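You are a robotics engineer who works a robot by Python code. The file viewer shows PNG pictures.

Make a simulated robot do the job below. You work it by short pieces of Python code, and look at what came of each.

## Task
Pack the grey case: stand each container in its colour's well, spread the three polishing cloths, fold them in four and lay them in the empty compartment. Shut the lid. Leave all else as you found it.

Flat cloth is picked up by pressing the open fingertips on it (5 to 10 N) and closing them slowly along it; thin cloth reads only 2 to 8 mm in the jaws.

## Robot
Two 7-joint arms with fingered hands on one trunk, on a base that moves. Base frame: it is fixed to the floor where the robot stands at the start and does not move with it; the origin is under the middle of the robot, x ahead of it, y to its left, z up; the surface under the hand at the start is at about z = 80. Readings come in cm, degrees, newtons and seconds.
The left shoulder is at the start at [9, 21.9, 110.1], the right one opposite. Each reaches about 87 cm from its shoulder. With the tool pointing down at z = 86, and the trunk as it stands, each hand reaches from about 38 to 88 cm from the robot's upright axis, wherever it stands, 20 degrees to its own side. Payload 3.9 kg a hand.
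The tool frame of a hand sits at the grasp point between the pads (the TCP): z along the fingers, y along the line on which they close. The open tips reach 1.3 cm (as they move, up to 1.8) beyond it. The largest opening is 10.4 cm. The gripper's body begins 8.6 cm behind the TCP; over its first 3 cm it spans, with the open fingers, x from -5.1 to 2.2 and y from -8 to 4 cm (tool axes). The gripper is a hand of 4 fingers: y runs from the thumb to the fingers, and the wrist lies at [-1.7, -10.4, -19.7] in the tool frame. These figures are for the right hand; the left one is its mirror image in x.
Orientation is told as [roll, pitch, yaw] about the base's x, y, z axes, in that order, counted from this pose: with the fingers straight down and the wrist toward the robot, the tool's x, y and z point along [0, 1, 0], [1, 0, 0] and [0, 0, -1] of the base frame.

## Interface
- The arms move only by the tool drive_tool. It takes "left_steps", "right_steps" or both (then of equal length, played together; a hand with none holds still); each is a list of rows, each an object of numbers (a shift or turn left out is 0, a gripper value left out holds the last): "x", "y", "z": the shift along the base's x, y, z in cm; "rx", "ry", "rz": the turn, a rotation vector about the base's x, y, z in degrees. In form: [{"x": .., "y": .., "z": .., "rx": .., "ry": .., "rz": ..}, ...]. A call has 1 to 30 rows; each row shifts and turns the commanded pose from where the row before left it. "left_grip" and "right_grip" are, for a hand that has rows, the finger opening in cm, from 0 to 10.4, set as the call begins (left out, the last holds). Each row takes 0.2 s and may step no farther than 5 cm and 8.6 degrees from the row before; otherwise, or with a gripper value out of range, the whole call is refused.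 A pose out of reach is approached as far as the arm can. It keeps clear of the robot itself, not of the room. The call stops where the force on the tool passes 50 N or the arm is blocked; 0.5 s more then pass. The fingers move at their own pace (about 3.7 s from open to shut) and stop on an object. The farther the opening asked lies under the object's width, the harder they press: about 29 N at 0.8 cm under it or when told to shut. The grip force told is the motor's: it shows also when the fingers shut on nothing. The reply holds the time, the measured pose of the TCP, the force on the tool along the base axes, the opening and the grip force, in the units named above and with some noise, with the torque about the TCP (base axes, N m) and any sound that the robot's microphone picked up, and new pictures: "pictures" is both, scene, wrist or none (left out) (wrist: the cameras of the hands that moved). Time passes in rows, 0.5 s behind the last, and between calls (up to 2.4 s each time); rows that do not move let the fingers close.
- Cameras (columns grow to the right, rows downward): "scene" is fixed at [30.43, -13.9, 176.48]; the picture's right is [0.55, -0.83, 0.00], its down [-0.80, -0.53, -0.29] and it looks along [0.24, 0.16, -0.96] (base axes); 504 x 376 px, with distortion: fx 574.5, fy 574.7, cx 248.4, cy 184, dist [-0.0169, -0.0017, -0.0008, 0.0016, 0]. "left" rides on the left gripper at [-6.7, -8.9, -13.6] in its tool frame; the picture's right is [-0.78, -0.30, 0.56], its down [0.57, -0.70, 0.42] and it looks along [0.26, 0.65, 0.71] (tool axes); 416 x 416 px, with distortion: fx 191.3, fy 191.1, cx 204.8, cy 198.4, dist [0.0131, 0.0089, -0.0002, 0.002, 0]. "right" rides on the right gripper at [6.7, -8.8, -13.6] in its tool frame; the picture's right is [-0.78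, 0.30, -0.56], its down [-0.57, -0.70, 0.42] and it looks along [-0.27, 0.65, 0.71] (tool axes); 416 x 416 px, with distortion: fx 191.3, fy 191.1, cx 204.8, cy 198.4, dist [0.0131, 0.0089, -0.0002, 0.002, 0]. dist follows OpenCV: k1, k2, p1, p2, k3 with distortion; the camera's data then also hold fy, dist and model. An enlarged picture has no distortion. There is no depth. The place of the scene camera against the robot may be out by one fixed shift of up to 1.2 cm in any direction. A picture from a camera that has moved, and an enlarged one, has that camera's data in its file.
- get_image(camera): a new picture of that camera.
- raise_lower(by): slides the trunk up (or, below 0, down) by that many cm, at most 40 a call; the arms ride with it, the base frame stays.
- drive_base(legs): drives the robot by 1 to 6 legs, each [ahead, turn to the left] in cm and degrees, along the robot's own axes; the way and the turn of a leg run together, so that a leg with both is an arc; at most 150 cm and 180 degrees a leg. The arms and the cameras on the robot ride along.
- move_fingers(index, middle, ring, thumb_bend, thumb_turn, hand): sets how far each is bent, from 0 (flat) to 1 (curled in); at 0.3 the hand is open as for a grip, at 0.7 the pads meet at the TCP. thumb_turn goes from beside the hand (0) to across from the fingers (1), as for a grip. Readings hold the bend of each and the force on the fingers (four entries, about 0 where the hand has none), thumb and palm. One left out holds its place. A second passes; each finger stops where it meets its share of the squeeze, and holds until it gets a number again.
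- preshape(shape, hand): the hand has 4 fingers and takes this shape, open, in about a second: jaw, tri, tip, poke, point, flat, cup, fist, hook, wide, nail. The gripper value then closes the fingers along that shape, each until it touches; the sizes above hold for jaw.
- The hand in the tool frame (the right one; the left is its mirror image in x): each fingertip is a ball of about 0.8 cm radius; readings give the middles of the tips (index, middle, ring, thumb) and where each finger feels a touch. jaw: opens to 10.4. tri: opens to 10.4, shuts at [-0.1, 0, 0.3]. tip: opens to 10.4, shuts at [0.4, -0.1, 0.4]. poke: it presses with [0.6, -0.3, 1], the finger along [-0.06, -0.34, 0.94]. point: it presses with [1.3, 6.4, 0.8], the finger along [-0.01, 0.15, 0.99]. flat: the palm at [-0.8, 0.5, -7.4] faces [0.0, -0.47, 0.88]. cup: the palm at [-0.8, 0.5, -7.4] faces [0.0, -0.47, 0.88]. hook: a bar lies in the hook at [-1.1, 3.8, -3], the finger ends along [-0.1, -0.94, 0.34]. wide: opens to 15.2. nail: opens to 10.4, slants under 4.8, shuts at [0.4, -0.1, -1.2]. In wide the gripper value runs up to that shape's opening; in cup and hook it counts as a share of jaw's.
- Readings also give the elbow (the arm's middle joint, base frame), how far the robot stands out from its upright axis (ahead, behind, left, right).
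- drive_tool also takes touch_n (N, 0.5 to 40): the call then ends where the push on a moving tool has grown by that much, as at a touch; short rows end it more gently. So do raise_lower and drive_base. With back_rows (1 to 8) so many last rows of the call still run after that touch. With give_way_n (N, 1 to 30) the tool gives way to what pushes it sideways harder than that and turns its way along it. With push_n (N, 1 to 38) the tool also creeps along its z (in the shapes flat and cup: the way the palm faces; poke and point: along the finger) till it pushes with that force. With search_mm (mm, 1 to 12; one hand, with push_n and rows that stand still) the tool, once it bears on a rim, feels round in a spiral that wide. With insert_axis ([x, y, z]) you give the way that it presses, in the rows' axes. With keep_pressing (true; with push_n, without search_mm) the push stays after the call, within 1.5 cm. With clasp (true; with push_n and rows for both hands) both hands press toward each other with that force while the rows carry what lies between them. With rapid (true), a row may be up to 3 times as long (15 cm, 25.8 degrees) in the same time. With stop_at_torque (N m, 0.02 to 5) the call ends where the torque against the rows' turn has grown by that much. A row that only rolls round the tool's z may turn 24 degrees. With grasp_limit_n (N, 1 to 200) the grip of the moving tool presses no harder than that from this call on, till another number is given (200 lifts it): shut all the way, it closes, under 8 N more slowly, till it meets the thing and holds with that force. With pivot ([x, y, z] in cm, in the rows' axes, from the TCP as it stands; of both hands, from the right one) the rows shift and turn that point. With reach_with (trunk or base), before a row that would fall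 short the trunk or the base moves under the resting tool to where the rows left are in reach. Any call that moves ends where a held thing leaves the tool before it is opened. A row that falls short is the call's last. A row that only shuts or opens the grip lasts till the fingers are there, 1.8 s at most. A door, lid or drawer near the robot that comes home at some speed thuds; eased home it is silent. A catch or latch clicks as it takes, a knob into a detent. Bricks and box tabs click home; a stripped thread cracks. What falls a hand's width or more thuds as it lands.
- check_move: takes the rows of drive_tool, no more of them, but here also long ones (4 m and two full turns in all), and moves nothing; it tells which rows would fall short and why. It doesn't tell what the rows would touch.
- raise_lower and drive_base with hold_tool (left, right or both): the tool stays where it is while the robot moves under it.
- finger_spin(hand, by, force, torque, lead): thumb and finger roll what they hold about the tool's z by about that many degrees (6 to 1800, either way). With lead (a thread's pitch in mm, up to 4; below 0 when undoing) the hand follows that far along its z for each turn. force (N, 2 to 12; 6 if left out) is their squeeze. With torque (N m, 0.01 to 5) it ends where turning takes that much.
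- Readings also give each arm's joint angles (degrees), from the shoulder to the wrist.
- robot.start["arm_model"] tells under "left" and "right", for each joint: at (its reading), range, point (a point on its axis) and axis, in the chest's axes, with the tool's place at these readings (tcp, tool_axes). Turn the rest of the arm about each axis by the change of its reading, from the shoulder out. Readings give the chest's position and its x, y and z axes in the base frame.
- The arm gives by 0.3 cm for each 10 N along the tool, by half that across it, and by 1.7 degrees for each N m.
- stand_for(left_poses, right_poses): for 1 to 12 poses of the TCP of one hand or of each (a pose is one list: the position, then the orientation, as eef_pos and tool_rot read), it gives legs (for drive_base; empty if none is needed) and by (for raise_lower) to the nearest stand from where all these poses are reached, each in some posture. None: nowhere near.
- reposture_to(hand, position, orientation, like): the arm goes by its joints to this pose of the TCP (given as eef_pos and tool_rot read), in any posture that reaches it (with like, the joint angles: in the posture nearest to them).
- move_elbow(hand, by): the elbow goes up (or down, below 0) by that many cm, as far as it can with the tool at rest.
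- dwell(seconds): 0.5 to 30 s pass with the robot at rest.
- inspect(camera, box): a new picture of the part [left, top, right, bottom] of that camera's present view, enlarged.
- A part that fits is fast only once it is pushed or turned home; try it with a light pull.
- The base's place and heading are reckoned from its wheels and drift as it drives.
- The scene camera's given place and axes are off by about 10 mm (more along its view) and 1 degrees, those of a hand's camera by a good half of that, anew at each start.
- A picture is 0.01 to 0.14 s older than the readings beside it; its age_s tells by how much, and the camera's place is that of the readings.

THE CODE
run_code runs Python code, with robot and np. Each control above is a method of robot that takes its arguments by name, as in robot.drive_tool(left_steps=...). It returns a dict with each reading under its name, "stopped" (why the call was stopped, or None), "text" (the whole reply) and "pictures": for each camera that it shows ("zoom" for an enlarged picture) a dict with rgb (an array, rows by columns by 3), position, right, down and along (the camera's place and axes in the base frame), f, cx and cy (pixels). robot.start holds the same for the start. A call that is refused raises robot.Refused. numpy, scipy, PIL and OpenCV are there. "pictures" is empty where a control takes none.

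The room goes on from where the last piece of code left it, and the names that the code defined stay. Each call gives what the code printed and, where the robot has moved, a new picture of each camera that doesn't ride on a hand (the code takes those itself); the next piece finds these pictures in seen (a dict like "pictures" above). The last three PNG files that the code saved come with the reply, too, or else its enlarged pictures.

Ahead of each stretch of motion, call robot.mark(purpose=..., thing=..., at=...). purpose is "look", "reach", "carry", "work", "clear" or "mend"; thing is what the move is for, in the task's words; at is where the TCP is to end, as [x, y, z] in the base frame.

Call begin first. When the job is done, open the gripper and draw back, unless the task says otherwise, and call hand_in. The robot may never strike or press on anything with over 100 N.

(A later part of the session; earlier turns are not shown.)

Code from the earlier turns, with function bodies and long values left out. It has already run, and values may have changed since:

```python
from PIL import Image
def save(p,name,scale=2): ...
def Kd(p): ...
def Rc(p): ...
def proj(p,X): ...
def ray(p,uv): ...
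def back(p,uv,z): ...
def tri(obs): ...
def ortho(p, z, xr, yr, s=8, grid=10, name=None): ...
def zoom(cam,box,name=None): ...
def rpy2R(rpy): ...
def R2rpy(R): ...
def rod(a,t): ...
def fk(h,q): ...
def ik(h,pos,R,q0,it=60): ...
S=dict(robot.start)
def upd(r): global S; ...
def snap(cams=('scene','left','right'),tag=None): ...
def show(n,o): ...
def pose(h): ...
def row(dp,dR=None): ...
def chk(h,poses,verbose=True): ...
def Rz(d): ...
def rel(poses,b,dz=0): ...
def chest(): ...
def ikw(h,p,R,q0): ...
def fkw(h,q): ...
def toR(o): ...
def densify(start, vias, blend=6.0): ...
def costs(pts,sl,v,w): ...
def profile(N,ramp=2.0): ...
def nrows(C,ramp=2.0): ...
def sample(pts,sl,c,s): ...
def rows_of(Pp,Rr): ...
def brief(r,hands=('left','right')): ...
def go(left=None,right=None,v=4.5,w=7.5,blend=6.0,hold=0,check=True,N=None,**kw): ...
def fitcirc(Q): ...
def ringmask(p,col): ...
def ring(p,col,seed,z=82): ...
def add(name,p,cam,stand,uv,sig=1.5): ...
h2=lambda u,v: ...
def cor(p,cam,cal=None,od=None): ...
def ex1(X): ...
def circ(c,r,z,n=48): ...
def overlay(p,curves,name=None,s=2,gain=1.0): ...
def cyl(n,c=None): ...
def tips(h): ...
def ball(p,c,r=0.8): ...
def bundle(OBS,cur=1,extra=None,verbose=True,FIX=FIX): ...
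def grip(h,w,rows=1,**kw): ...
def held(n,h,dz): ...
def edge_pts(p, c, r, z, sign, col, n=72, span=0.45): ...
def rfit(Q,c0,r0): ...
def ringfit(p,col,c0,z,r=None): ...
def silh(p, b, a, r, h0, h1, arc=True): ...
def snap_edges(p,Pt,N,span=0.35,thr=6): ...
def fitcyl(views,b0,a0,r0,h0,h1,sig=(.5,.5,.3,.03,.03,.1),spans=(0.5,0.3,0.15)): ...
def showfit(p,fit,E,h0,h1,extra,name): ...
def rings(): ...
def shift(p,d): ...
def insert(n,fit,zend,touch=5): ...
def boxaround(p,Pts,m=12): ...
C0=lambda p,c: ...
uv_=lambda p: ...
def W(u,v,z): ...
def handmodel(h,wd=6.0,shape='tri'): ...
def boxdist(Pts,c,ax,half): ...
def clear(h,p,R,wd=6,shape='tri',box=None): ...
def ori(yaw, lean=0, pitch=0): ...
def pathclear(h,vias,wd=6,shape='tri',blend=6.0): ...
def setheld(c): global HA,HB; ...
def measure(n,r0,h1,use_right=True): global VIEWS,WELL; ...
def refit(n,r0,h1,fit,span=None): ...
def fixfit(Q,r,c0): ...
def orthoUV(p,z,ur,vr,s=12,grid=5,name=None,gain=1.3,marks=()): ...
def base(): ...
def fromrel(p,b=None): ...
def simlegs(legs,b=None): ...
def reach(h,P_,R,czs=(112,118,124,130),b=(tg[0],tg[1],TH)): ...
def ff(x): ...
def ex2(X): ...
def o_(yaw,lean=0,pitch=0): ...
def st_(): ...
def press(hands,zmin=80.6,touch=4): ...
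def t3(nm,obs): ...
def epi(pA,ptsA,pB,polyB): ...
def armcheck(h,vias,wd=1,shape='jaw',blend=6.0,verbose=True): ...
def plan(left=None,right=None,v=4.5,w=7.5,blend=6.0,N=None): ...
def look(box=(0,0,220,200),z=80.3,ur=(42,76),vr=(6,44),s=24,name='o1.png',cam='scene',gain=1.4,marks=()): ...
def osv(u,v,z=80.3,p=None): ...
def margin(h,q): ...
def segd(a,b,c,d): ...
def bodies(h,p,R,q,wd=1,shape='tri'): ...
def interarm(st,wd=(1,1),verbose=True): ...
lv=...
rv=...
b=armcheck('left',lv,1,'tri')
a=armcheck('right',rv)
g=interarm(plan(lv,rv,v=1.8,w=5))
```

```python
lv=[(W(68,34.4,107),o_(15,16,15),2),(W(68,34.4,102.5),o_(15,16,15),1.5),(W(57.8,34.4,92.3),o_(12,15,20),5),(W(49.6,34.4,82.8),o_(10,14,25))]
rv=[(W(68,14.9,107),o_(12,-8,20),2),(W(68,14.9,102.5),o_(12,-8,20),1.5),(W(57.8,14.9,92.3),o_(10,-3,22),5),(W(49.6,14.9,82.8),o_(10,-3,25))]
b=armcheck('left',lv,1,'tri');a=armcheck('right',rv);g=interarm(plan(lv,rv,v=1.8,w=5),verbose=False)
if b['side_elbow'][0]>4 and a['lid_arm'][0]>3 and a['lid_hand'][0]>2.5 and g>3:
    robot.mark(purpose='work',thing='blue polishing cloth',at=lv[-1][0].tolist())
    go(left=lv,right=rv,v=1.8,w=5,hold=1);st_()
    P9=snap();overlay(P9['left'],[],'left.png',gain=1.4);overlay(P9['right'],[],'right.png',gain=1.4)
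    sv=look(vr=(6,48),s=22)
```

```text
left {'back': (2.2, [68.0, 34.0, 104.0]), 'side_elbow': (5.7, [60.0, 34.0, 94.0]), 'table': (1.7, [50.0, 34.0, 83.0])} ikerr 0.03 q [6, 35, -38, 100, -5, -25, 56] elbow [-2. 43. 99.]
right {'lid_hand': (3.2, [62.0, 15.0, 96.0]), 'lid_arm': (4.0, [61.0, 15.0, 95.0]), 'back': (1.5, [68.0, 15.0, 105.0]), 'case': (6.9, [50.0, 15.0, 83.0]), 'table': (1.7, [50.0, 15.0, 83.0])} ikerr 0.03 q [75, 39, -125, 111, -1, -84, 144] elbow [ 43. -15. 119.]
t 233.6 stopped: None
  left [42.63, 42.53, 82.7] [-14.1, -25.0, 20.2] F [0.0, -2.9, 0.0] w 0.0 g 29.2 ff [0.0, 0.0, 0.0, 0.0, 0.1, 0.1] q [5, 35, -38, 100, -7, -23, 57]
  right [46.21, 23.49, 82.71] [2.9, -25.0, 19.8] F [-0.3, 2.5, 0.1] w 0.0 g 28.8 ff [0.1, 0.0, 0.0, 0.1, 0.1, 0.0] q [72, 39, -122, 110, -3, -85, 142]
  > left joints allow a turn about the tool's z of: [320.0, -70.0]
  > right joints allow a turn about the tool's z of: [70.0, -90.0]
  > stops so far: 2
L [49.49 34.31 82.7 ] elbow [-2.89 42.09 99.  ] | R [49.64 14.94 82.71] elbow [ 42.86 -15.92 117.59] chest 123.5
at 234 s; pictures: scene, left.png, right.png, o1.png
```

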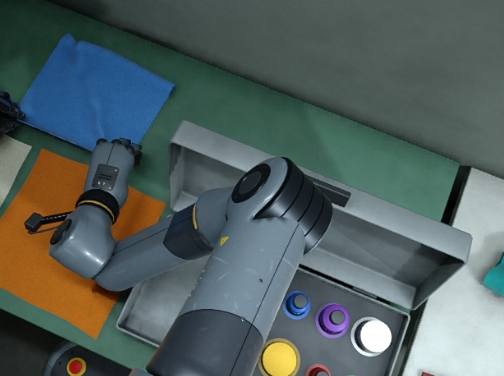

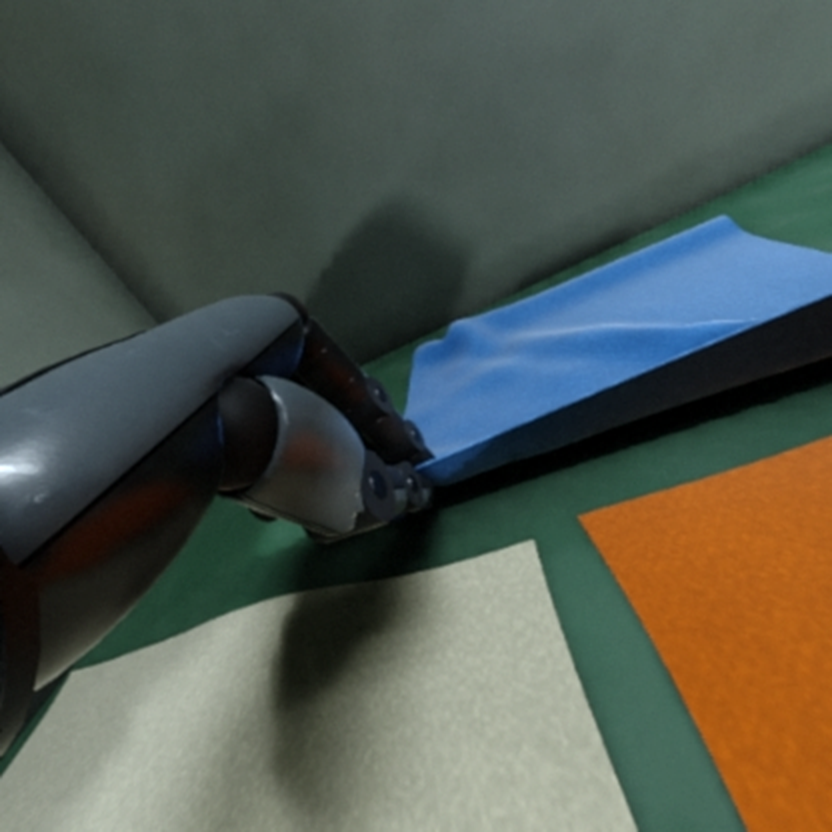

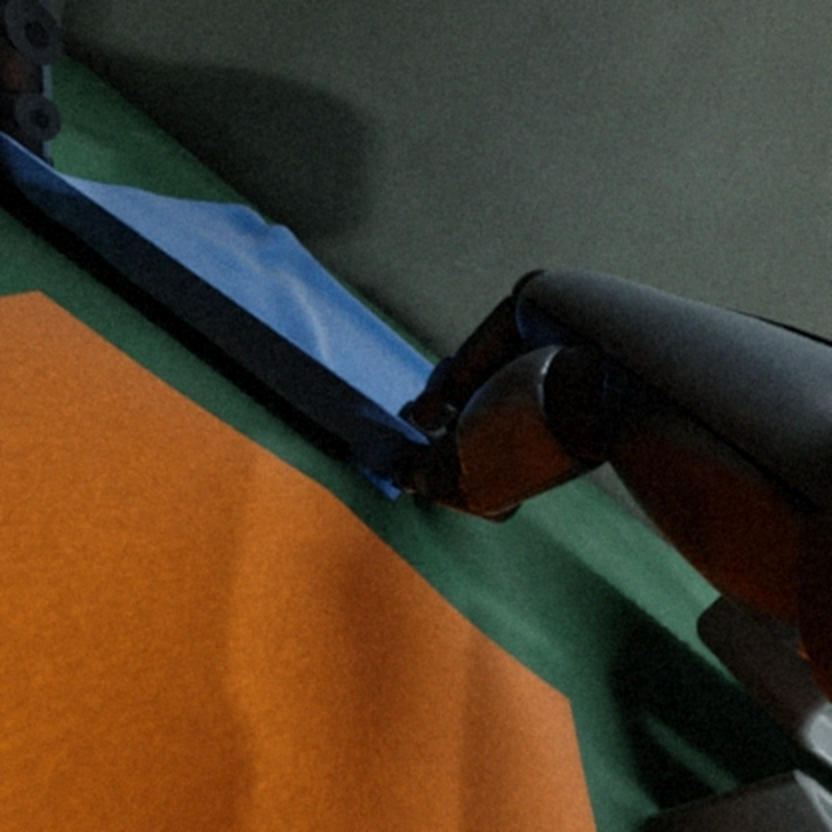

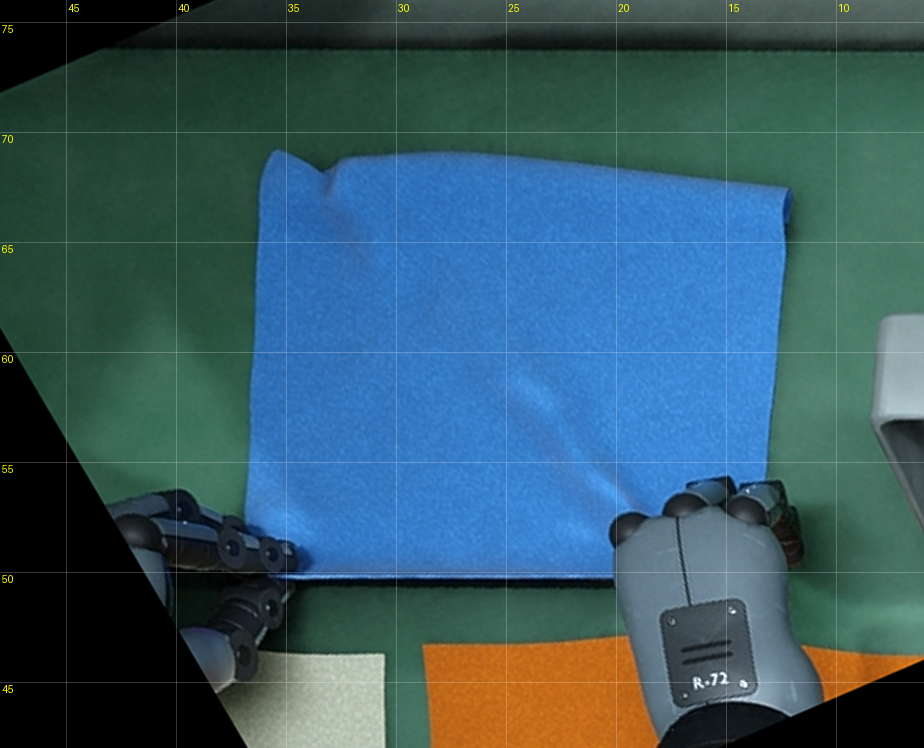

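```python
import inspect as _i
st_()
look()
```

```text
L [49.49 34.31 82.7 ] elbow [-2.89 42.09 99.  ] | R [49.64 14.94 82.71] elbow [ 42.86 -15.92 117.59] chest 123.5
at 234 s; pictures: o1.png
```

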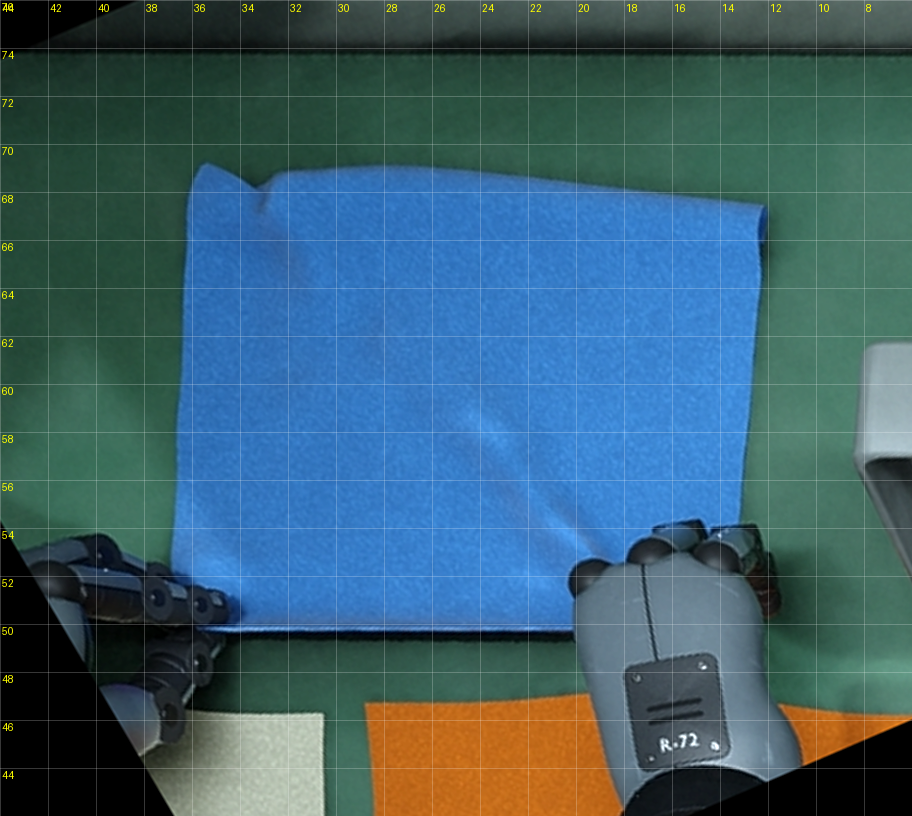

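```python
P=snap()
def sv(p,name,k=2):
    im=Image.fromarray(np.asarray(p['rgb']).astype('uint8'));im.resize((im.width*k,im.height*k),Image.LANCZOS).save(name)
sv(P['scene'],'s.png');sv(P['left'],'l.png');sv(P['right'],'r.png')
print({k:S[k] for k in S if 'force' in k or 'open' in k or 'tips' in k})
```

```text
{'left_ft_force': [0.0, -2.9, 0.0], 'left_finger_force': 29.2, 'left_finger forces': [0.0, 0.0, 0.0, 0.0, 0.1, 0.1], 'left_fingertips': [[-0.69, 0.13, 0.25], [1.06, 0.08, 0.42], [3.04, -0.46, -6.41], [0.18, -0.88, 0.34]], 'right_ft_force': [-0.3, 2.5, 0.1], 'right_finger_force': 28.8, 'right_finger forces': [0.1, 0.0, 0.0, 0.1, 0.1, 0.0], 'right_fingertips': [[0.73, 0.26, 0.47], [-1.13, 0.41, 0.55], [-2.88, 0.12, -0.08], [-0.28, -0.57, 0.25]], 'left_mean force': [-0.37, -0.01, -0.43], 'right_mean force': [0.07, -0.22, 0.01]}
at 234 s; pictures: s.png, l.png, r.png
```

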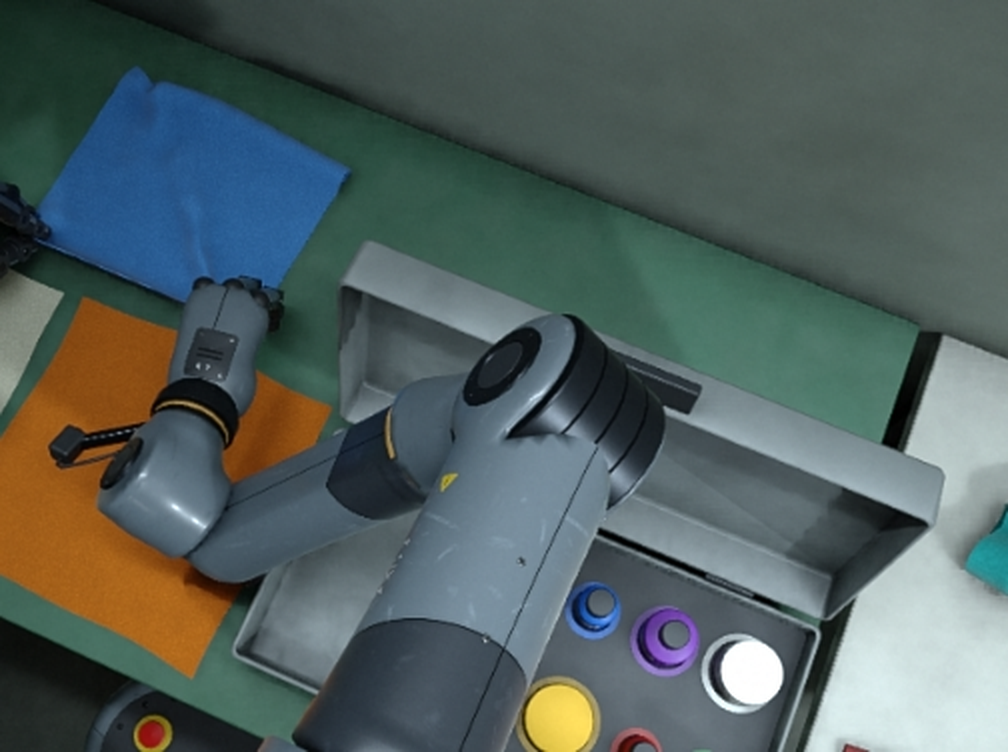

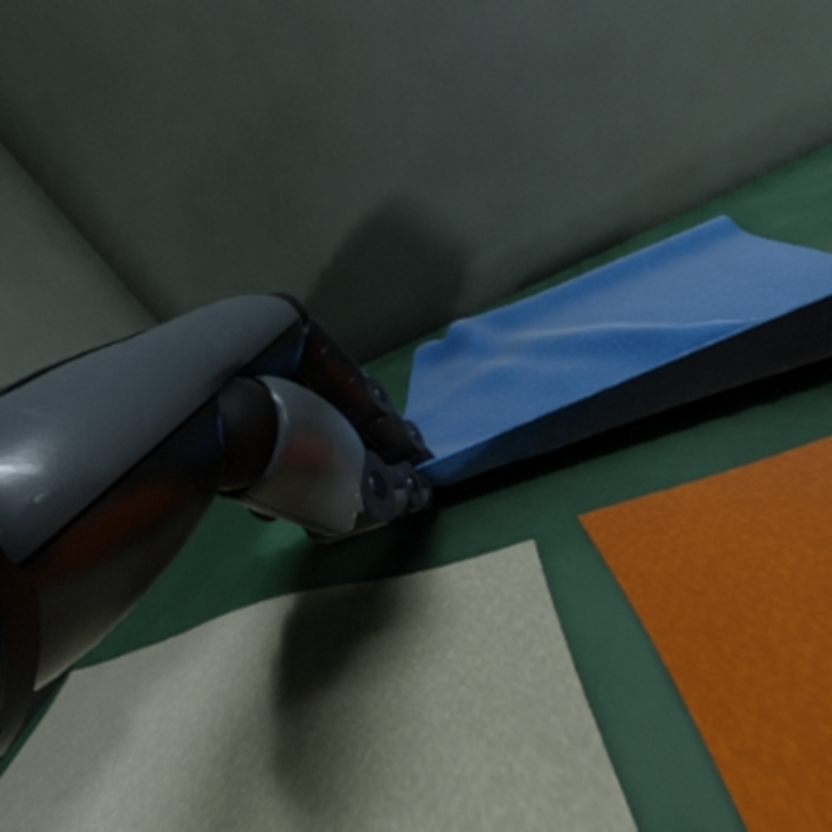

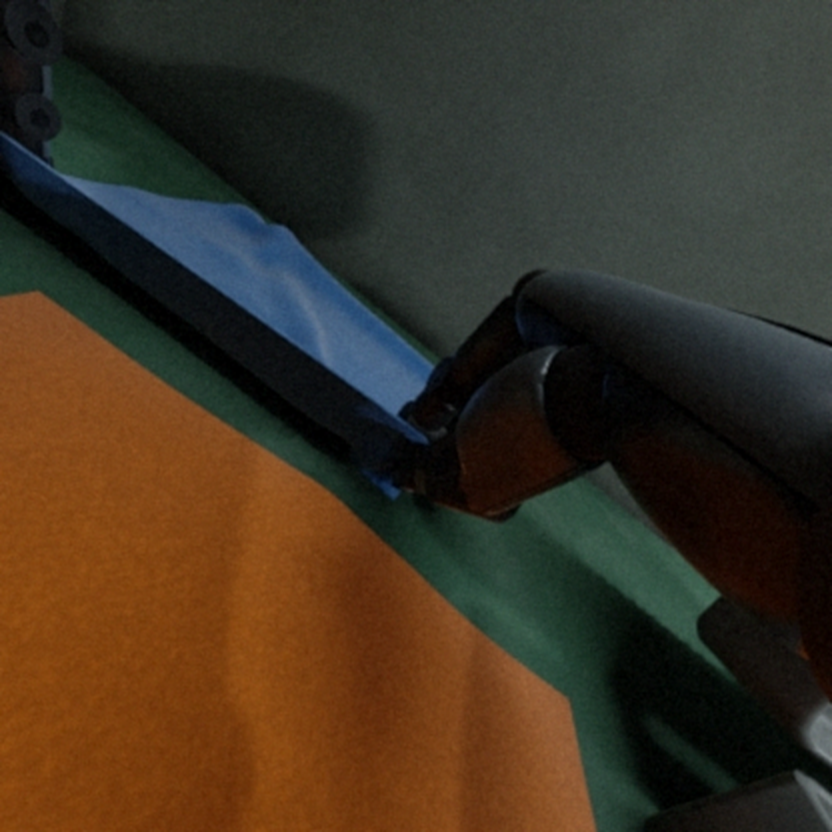

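```python
zoom('scene',(130,55,195,120),'z1.png');zoom('scene',(40,20,115,85),'z2.png');zoom('left',(190,90,400,230),'z3.png')
```

```text
at 234 s; pictures: z1.png, z2.png, z3.png
```

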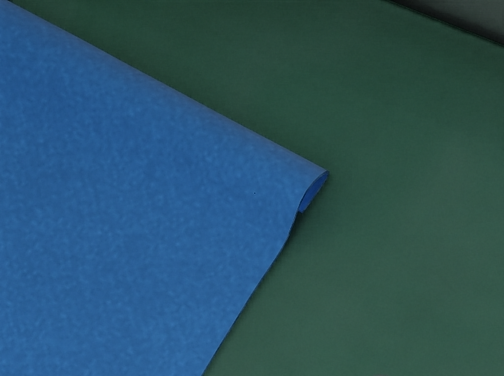

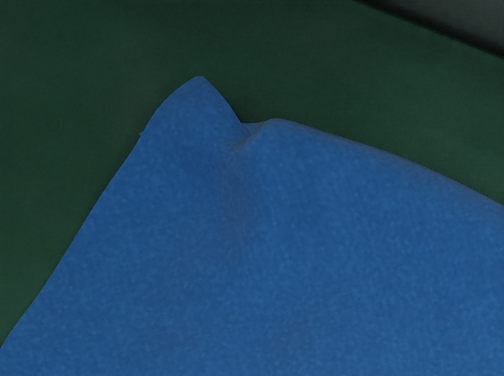

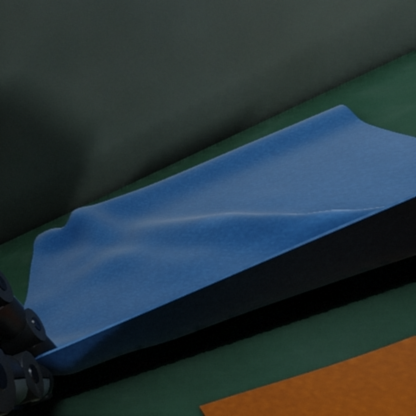

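```python
RL=pose('left')[1];RR=pose('right')[1]
for uh,zh,pt in [(68.5,105.5,25),(69.5,105.5,30),(70,105.5,35),(70.5,105.5,40)]:
    print('---',uh,zh,pt)
    vl=[(W(uh,34.3,zh),o_(10,14,pt))];vr=[(W(uh,14.9,zh),o_(10,-3,pt))]
    armcheck('left',vl,0.3,'tri');armcheck('right',vr,0.3)
    st=plan(vl,vr);print(interarm(st,verbose=False));print(robot.check_move(**st)['text'][:300])
```

```text
--- 68.5 105.5 25
left {'back': (3.0, [68.0, 34.0, 105.0]), 'side_elbow': (5.3, [63.0, 34.0, 98.0]), 'table': (1.1, [49.0, 34.0, 83.0])} ikerr 0.0 q [49, 35, -44, 87, 26, -43, 51] elbow [ 16.  46. 110.]
right {'lid_hand': (4.3, [60.0, 15.0, 95.0]), 'lid_arm': (4.5, [60.0, 15.0, 95.0]), 'back': (2.3, [68.0, 15.0, 105.0]), 'case': (6.7, [50.0, 15.0, 83.0]), 'table': (1.1, [50.0, 15.0, 83.0])} ikerr 0.0 q [95, 60, -112, 109, 21, -59, 118] elbow [ 42. -22. 132.]
4.7
every row is in reach
left fingertips at the last pose, as now bent (base frame): [[61.8, 45.4, 105.5], [61.4, 47.1, 105.1], [57.2, 49.2, 110.4], [60.7, 45.9, 104.9]]
right fingertips at the last pose, as now bent (base frame): [[64.9, 27.6, 105.4], [65.7, 26.0, 105.1], [65.9, 24.1, 105.5], [64.5, 2
--- 69.5 105.5 30
left {'back': (2.4, [69.0, 34.0, 105.0]), 'side_elbow': (6.1, [63.0, 34.0, 98.0]), 'table': (1.1, [49.0, 34.0, 83.0])} ikerr 0.0 q [47, 33, -43, 85, 19, -38, 52] elbow [ 16.  45. 109.]
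right {'lid_hand': (3.8, [63.0, 15.0, 98.0]), 'lid_arm': (4.1, [61.0, 15.0, 95.0]), 'back': (1.7, [69.0, 15.0, 105.0]), 'case': (6.7, [50.0, 15.0, 83.0]), 'table': (1.1, [50.0, 15.0, 83.0])} ikerr 0.0 q [94, 59, -113, 108, 14, -60, 122] elbow [ 42. -22. 131.]
4.7
every row is in reach
left fingertips at the last pose, as now bent (base frame): [[62.7, 45.6, 105.5], [62.4, 47.3, 105.1], [57.8, 49.3, 110.1], [61.7, 46.1, 104.9]]
right fingertips at the last pose, as now bent (base frame): [[65.9, 27.8, 105.4], [66.7, 26.1, 105.2], [66.9, 24.3, 105.5], [65.5, 2
--- 70 105.5 35
left {'back': (2.3, [69.0, 34.0, 105.0]), 'side_elbow': (7.0, [64.0, 34.0, 98.0]), 'table': (1.1, [49.0, 34.0, 83.0])} ikerr 0.0 q [44, 31, -41, 83, 11, -33, 54] elbow [ 16.  44. 107.]
right {'lid_hand': (3.3, [64.0, 15.0, 98.0]), 'lid_arm': (3.8, [64.0, 15.0, 98.0]), 'back': (1.5, [69.0, 15.0, 105.0]), 'case': (6.7, [50.0, 15.0, 83.0]), 'table': (1.1, [50.0, 15.0, 83.0])} ikerr 0.0 q [93, 58, -114, 107, 7, -63, 126] elbow [ 43. -21. 131.]
4.7
every row is in reach
left fingertips at the last pose, as now bent (base frame): [[63.2, 45.6, 105.6], [62.9, 47.4, 105.1], [58.0, 49.2, 109.8], [62.3, 46.2, 104.8]]
right fingertips at the last pose, as now bent (base frame): [[66.4, 27.8, 105.5], [67.2, 26.2, 105.2], [67.4, 24.4, 105.5], [66.0, 2
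--- 70.5 105.5 40
left {'back': (2.2, [70.0, 34.0, 105.0]), 'table': (1.1, [49.0, 34.0, 83.0])} ikerr 0.0 q [41, 27, -38, 81, 3, -28, 55] elbow [ 15.  42. 106.]
right {'lid_hand': (2.8, [64.0, 15.0, 98.0]), 'lid_arm': (3.1, [64.0, 15.0, 98.0]), 'back': (1.4, [70.0, 15.0, 105.0]), 'case': (6.7, [50.0, 15.0, 83.0]), 'table': (1.1, [50.0, 15.0, 83.0])} ikerr 0.0 q [92, 57, -116, 105, 1, -65, 130] elbow [ 43. -21. 130.]
4.7
every row is in reach
left fingertips at the last pose, as now bent (base frame): [[63.7, 45.7, 105.6], [63.5, 47.5, 105.2], [58.1, 49.2, 109.5], [62.8, 46.3, 104.8]]
right fingertips at the last pose, as now bent (base frame): [[67.0, 27.9, 105.5], [67.8, 26.3, 105.3], [68.0, 24.4, 105.6], [66.6, 2
at 234 s; pictures: scene
```

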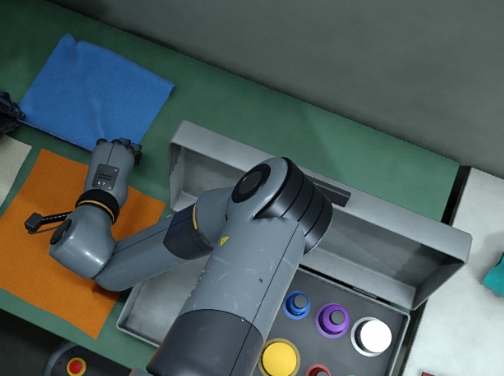

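```python
robot.mark(purpose='mend',thing='blue polishing cloth',at=W(68.7,24.6,104.8).tolist())
vl=[(W(68.7,34.3,104.8),o_(10,14,25))];vr=[(W(68.7,14.9,104.8),o_(10,-3,25))]
r=go(vl,vr,v=3.5)
P=snap();sv(P['left'],'l.png');sv(P['right'],'r.png');zoom('scene',(0,0,220,165),'z1.png');st_()
```

```text
t 236.2 stopped: None
  left [61.56, 45.88, 104.83] [-13.8, -24.9, 19.9] F [0.2, -3.2, -0.5] w 0.0 g 28.7 ff [0.0, 0.1, 0.0, 0.0, 0.1, 0.0] q [50, 34, -44, 84, 27, -42, 49]
  right [64.83, 26.85, 104.83] [2.7, -24.9, 20.6] F [-0.5, 3.0, -0.4] w 0.0 g 29.2 ff [0.1, 0.1, 0.0, 0.0, 0.1, 0.0] q [95, 60, -112, 108, 21, -58, 117]
  > left joints allow a turn about the tool's z of: [30.0, -110.0]
  > right joints allow a turn about the tool's z of: [100.0, -360.0]
  > stops so far: 2
L [ 68.71  34.25 104.83] elbow [ 17.05  44.98 110.29] | R [ 68.56  14.95 104.83] elbow [ 42.25 -21.53 131.9 ] chest 123.6
at 238 s; pictures: scene, l.png, r.png, z1.png
```

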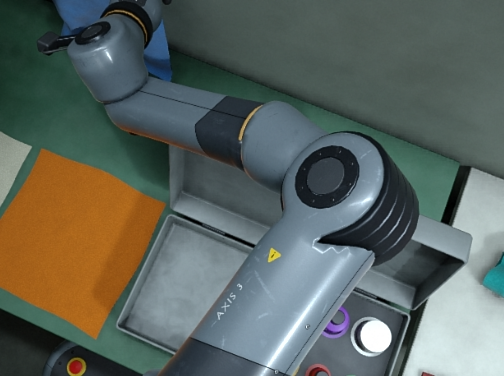

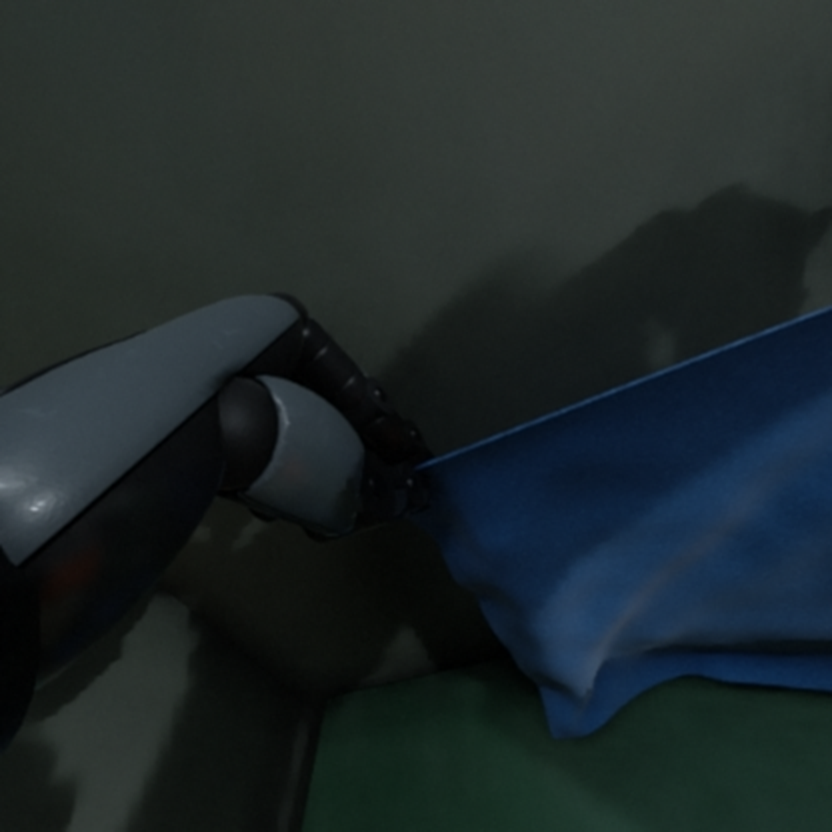

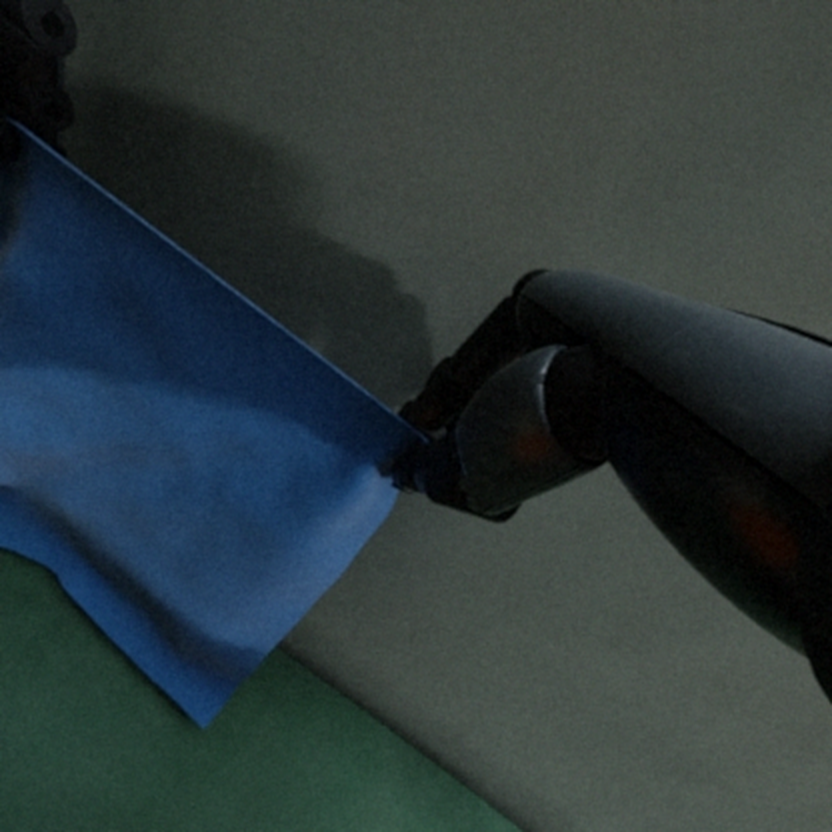

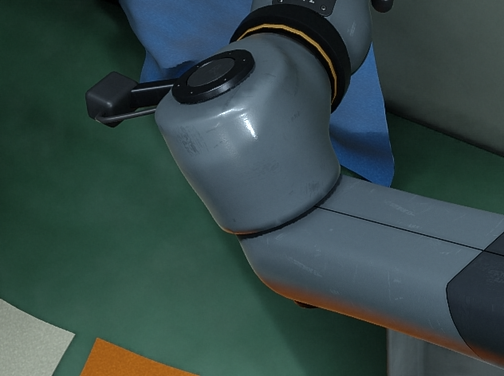

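```python
pl=cor(P['left'],'left');pr=cor(P['right'],'right');ps=cor(P['scene'],'scene')
for z in (80.2,81.2,82.2,83.2):
    print(z,'L corner',uv_(back(pl,h2(557,738),z)).round(1),'L mid',uv_(back(pl,h2(690,677),z)).round(1),'L end',uv_(back(pl,h2(830,690),z)).round(1),'| R corner',uv_(back(pr,h2(205,728),z)).round(1),'R kink',uv_(back(pr,h2(55,572),z)).round(1), 'R bend',uv_(back(pr,h2(270,650),z)).round(1))
print(uv_(pl['position']),uv_(pr['position']))
a=zoom('right',(0,220,180,400));b=zoom('left',(250,270,416,416));
for p,n in ((a,'z1.png'),(b,'z2.png')):
    im=np.clip(np.asarray(p['rgb']).astype(float)*2.2,0,255).astype('uint8');Image.fromarray(im).resize((im.shape[1]*2,im.shape[0]*2),Image.LANCZOS).save(n)
```

```text
Traceback (most recent call last):
  File "code117", line 3, in <module>
    print(z,'L corner',uv_(back(pl,h2(557,738),z)).round(1),'L mid',uv_(back(pl,h2(690,677),z)).round(1),'L end',uv_(back(pl,h2(830,690),z)).round(1),'| R corner',uv_(back(pr,h2(205,728),z)).round(1),'R kink',uv_(back(pr,h2(55,572),z)).round(1), 'R bend',uv_(back(pr,h2(270,650),z)).round(1))
                       ~~~^^^^^^^^^^^^^^^^^^^^^^^^
  File "code32", line 16, in <lambda>
    uv_=lambda p: np.round([np.dot(p,U),np.dot(p,V),p[2]],2)
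                                                    ~^^^
IndexError: index 2 is out of bounds for axis 0 with size 1
at 238 s; pictures: none, as the robot has not moved
```

```python
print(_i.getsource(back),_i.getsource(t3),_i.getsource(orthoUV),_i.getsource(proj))
B=lambda p,uv,z: uv_(np.asarray(back(p,uv,z)).reshape(-1)[:3]).round(1)
for z in (80.2,81.2,82.2,83.2):
    print(z,'L corner',B(pl,h2(557,738),z),'L mid',B(pl,h2(690,677),z),'L end',B(pl,h2(830,690),z),'| R corner',B(pr,h2(205,728),z),'R kink',B(pr,h2(55,572),z), 'R bend',B(pr,h2(270,650),z))
print(uv_(pl['position']),uv_(pr['position']))
def sg(p,n,g=2.0,k=2):
    im=np.clip(np.asarray(p['rgb']).astype(float)*g,0,255).astype('uint8');Image.fromarray(im).resize((im.shape[1]*k,im.shape[0]*k),Image.LANCZOS).save(n)
a=zoom('right',(0,220,180,400));b=zoom('left',(250,270,416,416));sg(a,'z1.png');sg(b,'z2.png')
```

```text
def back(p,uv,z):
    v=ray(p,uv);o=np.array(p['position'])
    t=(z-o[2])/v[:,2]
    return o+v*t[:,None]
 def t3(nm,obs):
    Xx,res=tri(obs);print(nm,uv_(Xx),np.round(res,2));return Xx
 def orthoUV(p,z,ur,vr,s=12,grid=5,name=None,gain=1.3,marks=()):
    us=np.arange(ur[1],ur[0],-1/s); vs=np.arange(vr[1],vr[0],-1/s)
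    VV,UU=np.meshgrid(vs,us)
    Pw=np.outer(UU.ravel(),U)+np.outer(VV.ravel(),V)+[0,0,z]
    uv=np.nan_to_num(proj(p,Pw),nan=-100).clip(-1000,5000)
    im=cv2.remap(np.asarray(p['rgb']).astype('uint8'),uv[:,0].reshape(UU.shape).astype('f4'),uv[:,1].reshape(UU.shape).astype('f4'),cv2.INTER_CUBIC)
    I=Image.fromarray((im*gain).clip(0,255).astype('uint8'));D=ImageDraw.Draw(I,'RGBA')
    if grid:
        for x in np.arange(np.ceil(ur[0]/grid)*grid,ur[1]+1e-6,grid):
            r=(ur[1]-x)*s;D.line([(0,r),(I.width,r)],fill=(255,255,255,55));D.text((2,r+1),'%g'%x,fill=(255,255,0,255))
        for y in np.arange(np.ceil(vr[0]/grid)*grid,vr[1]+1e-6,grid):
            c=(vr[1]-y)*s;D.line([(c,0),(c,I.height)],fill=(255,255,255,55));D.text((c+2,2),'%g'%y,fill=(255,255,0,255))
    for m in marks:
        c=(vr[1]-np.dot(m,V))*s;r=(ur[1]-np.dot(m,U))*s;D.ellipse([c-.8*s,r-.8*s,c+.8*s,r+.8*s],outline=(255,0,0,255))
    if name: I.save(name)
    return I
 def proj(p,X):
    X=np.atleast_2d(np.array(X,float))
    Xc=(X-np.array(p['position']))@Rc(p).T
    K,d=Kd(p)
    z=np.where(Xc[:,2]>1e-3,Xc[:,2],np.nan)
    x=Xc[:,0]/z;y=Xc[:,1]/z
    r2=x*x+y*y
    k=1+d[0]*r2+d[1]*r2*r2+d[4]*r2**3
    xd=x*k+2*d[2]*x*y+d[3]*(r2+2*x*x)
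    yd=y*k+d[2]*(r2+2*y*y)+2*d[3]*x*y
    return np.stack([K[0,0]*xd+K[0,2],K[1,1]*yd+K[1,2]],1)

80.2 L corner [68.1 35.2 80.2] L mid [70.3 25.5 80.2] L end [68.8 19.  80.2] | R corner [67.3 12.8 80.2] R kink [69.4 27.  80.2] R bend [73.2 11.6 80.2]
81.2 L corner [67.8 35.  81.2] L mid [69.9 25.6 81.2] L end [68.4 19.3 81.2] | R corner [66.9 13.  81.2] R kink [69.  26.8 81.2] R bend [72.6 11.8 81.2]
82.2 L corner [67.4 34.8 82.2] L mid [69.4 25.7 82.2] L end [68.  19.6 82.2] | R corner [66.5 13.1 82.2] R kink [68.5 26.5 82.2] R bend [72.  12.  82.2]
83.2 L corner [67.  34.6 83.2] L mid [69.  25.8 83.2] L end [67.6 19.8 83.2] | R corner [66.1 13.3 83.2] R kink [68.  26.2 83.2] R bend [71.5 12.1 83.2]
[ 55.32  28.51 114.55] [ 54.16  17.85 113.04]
at 238 s; pictures: z1.png, z2.png
```

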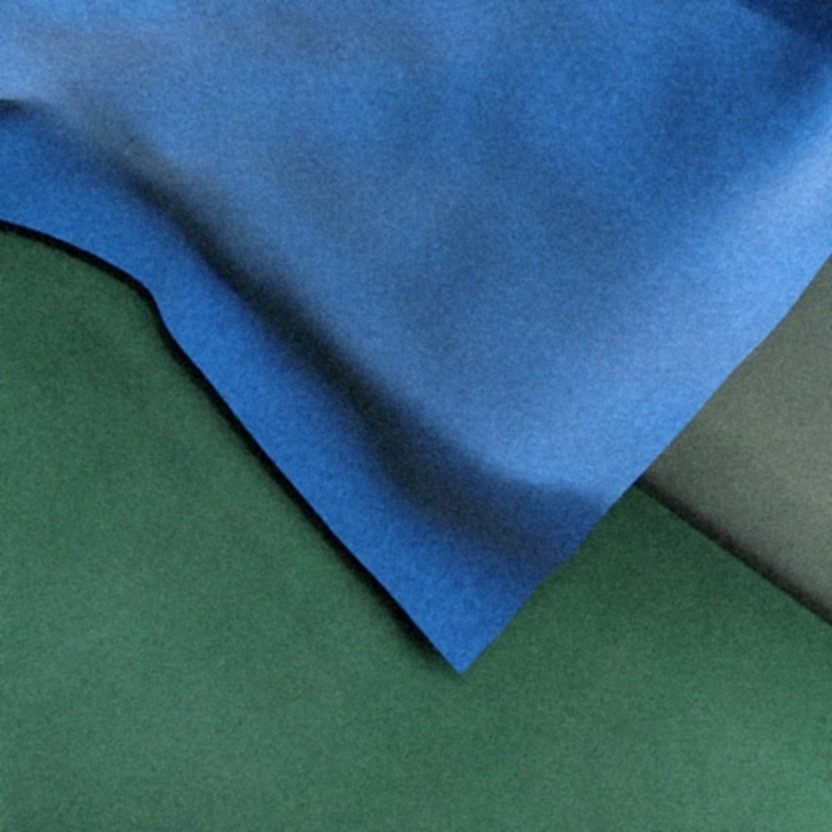

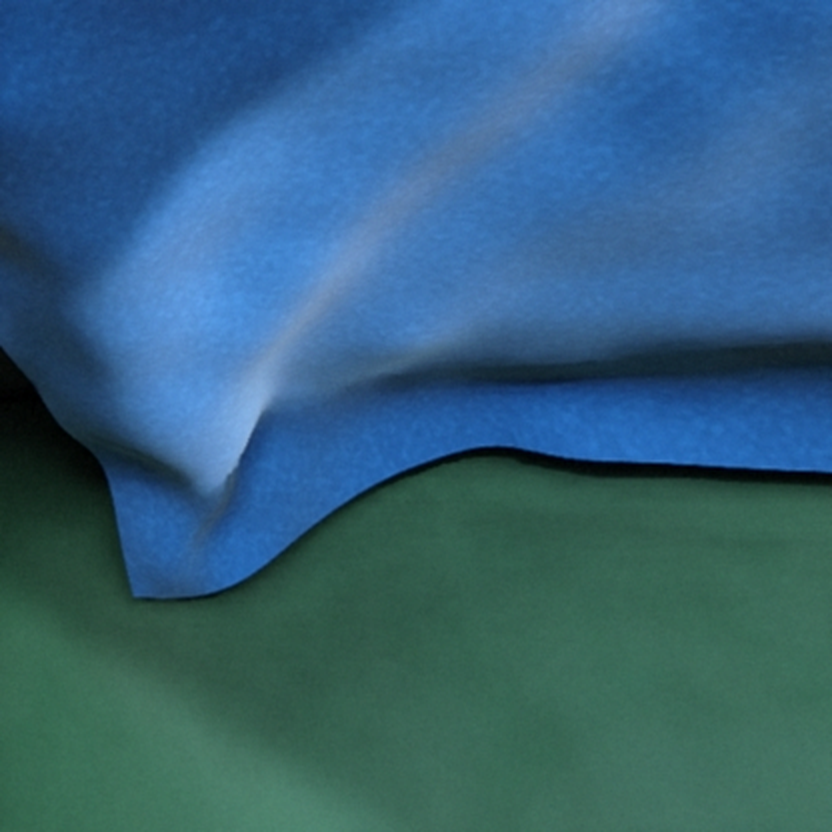

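```python
ca=cor(a,'right');cb=cor(b,'left')
for ua,ub in [((170,335),(570,457)),((150,288),(495,447)),((160,310),(530,450))]:
    t3('kink',[(ca,h2(*ua)),(cb,h2(*ub))])
c=zoom('scene',(130,35,190,95));sg(c,'z1.png',1.8);cc=cor(c,'scene')
c2=zoom('scene',(40,0,120,60));sg(c2,'z2.png',1.8);cc2=cor(c2,'scene')
```

```text
kink [67.48 24.44 84.87] [0.15 0.15]
kink [68.   25.73 84.81] [0.09 0.09]
kink [67.77 25.1  84.86] [0.13 0.13]
at 238 s; pictures: z1.png, z2.png
```

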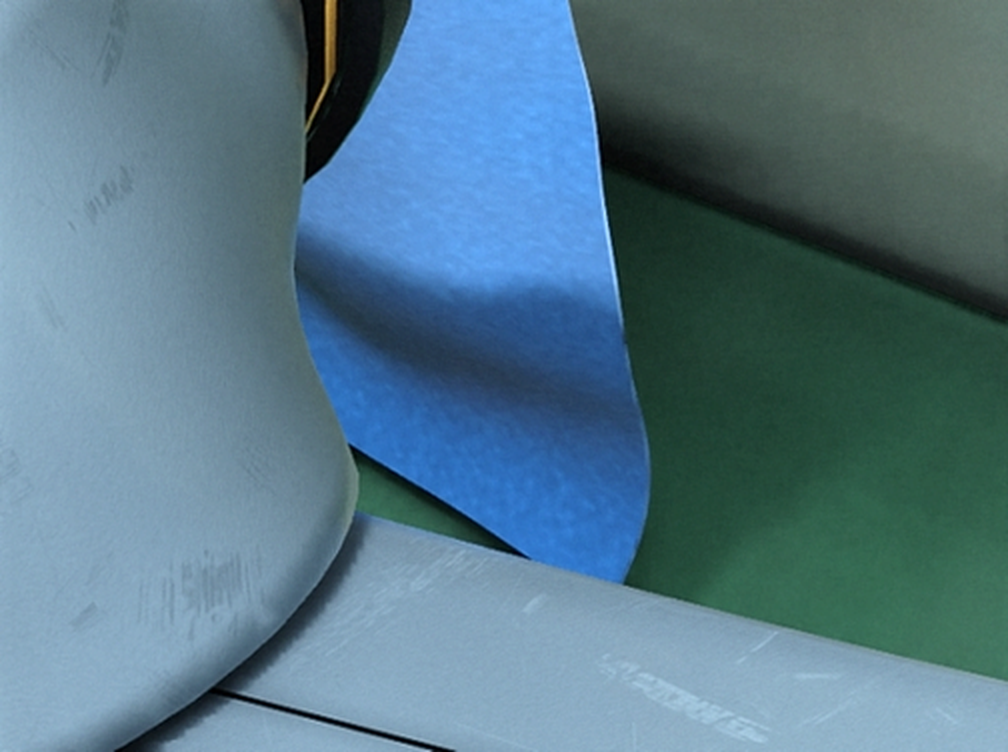

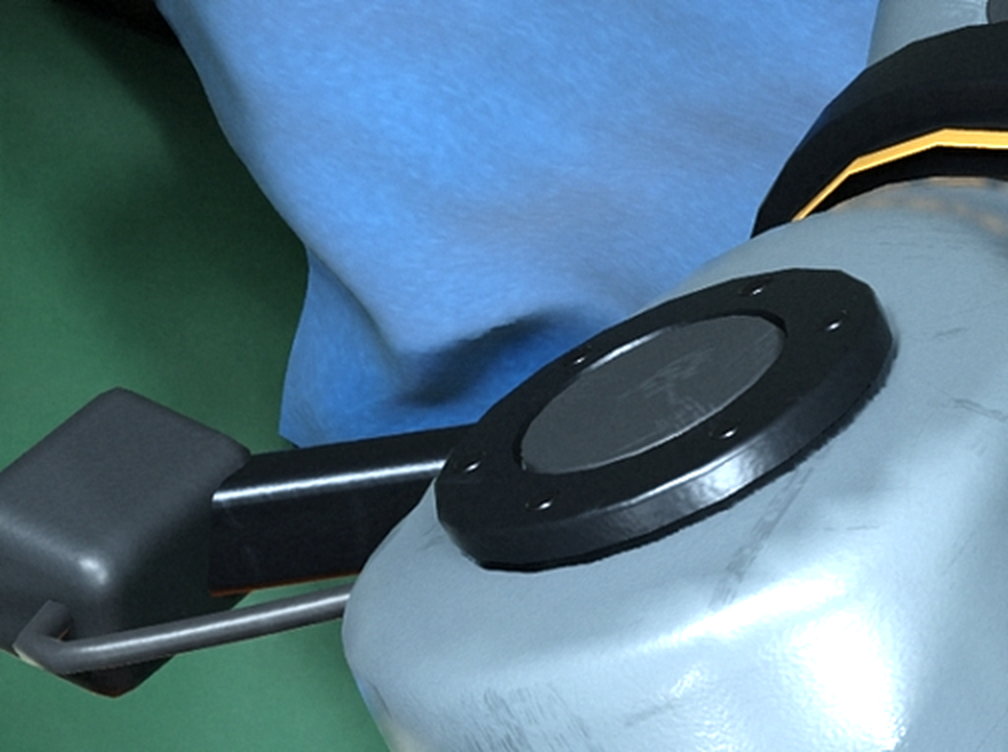

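```python
t3('BL corner',[(cb,h2(133,598)),(cc2,h2(279,435))])
t3('left notch',[(cb,h2(100,458)),(cc2,h2(308,255))])
t3('left bump',[(cb,h2(215,492)),(cc2,h2(405,385))])
# right side edge: intersect scene rays with the plane spanned by right-camera rays of that edge
r1=ray(ca,h2(460,672))[0];r2=ray(ca,h2(830,255))[0];n=np.cross(r1,r2);o=np.array(ca['position'])
for uv in [(572,0),(600,160),(622,320),(645,430),(648,500),(638,550),(624,585)]:
    d=ray(cc,h2(*uv))[0];o2=np.array(cc['position']);t=((o-o2)@n)/(d@n);print(uv,uv_(o2+d*t))
print(tips('left'),tips('right'))
```

```text
BL corner [67.3  35.04 82.69] [0.06 0.06]
left notch [69.07 34.54 85.41] [0.05 0.05]
left bump [67.56 31.91 85.99] [0.13 0.13]
(572, 0) [69.47 13.18 93.54]
(600, 160) [69.1  13.08 90.13]
(622, 320) [68.62 13.01 86.62]
(645, 430) [68.39 12.92 83.88]
(648, 500) [68.05 12.92 82.35]
(638, 550) [67.61 12.98 81.53]
(624, 585) [67.18 13.06 81.13]
[[ 61.95021236  45.24519914 104.81380791]
 [ 61.57352018  46.87312142 104.26437905]
 [ 57.4649942   49.16345254 109.62491052]
 [ 60.92528569  45.74988991 104.1210507 ]] [[ 64.95787874  27.70071801 104.54482305]
 [ 65.80363457  26.03779544 104.45602207]
 [ 65.96736465  24.20016951 104.82995171]
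 [ 64.54392345  26.45625774 104.35153658]]
at 238 s; pictures: none, as the robot has not moved
```

```python
r=upd(robot.dwell(seconds=4))
a2=zoom('right',(0,220,180,400));b2=zoom('left',(250,270,416,416))
def side(ps,n,g=2.0):
    im=np.hstack([np.asarray(p['rgb']) for p in ps]).astype(float);im=np.clip(im*g,0,255).astype('uint8');Image.fromarray(im).resize((int(im.shape[1]*1.5),int(im.shape[0]*1.5)),Image.LANCZOS).save(n)
side([a,a2],'z1.png');side([b,b2],'z2.png')
```

```text
at 242 s; pictures: scene, z1.png, z2.png
```

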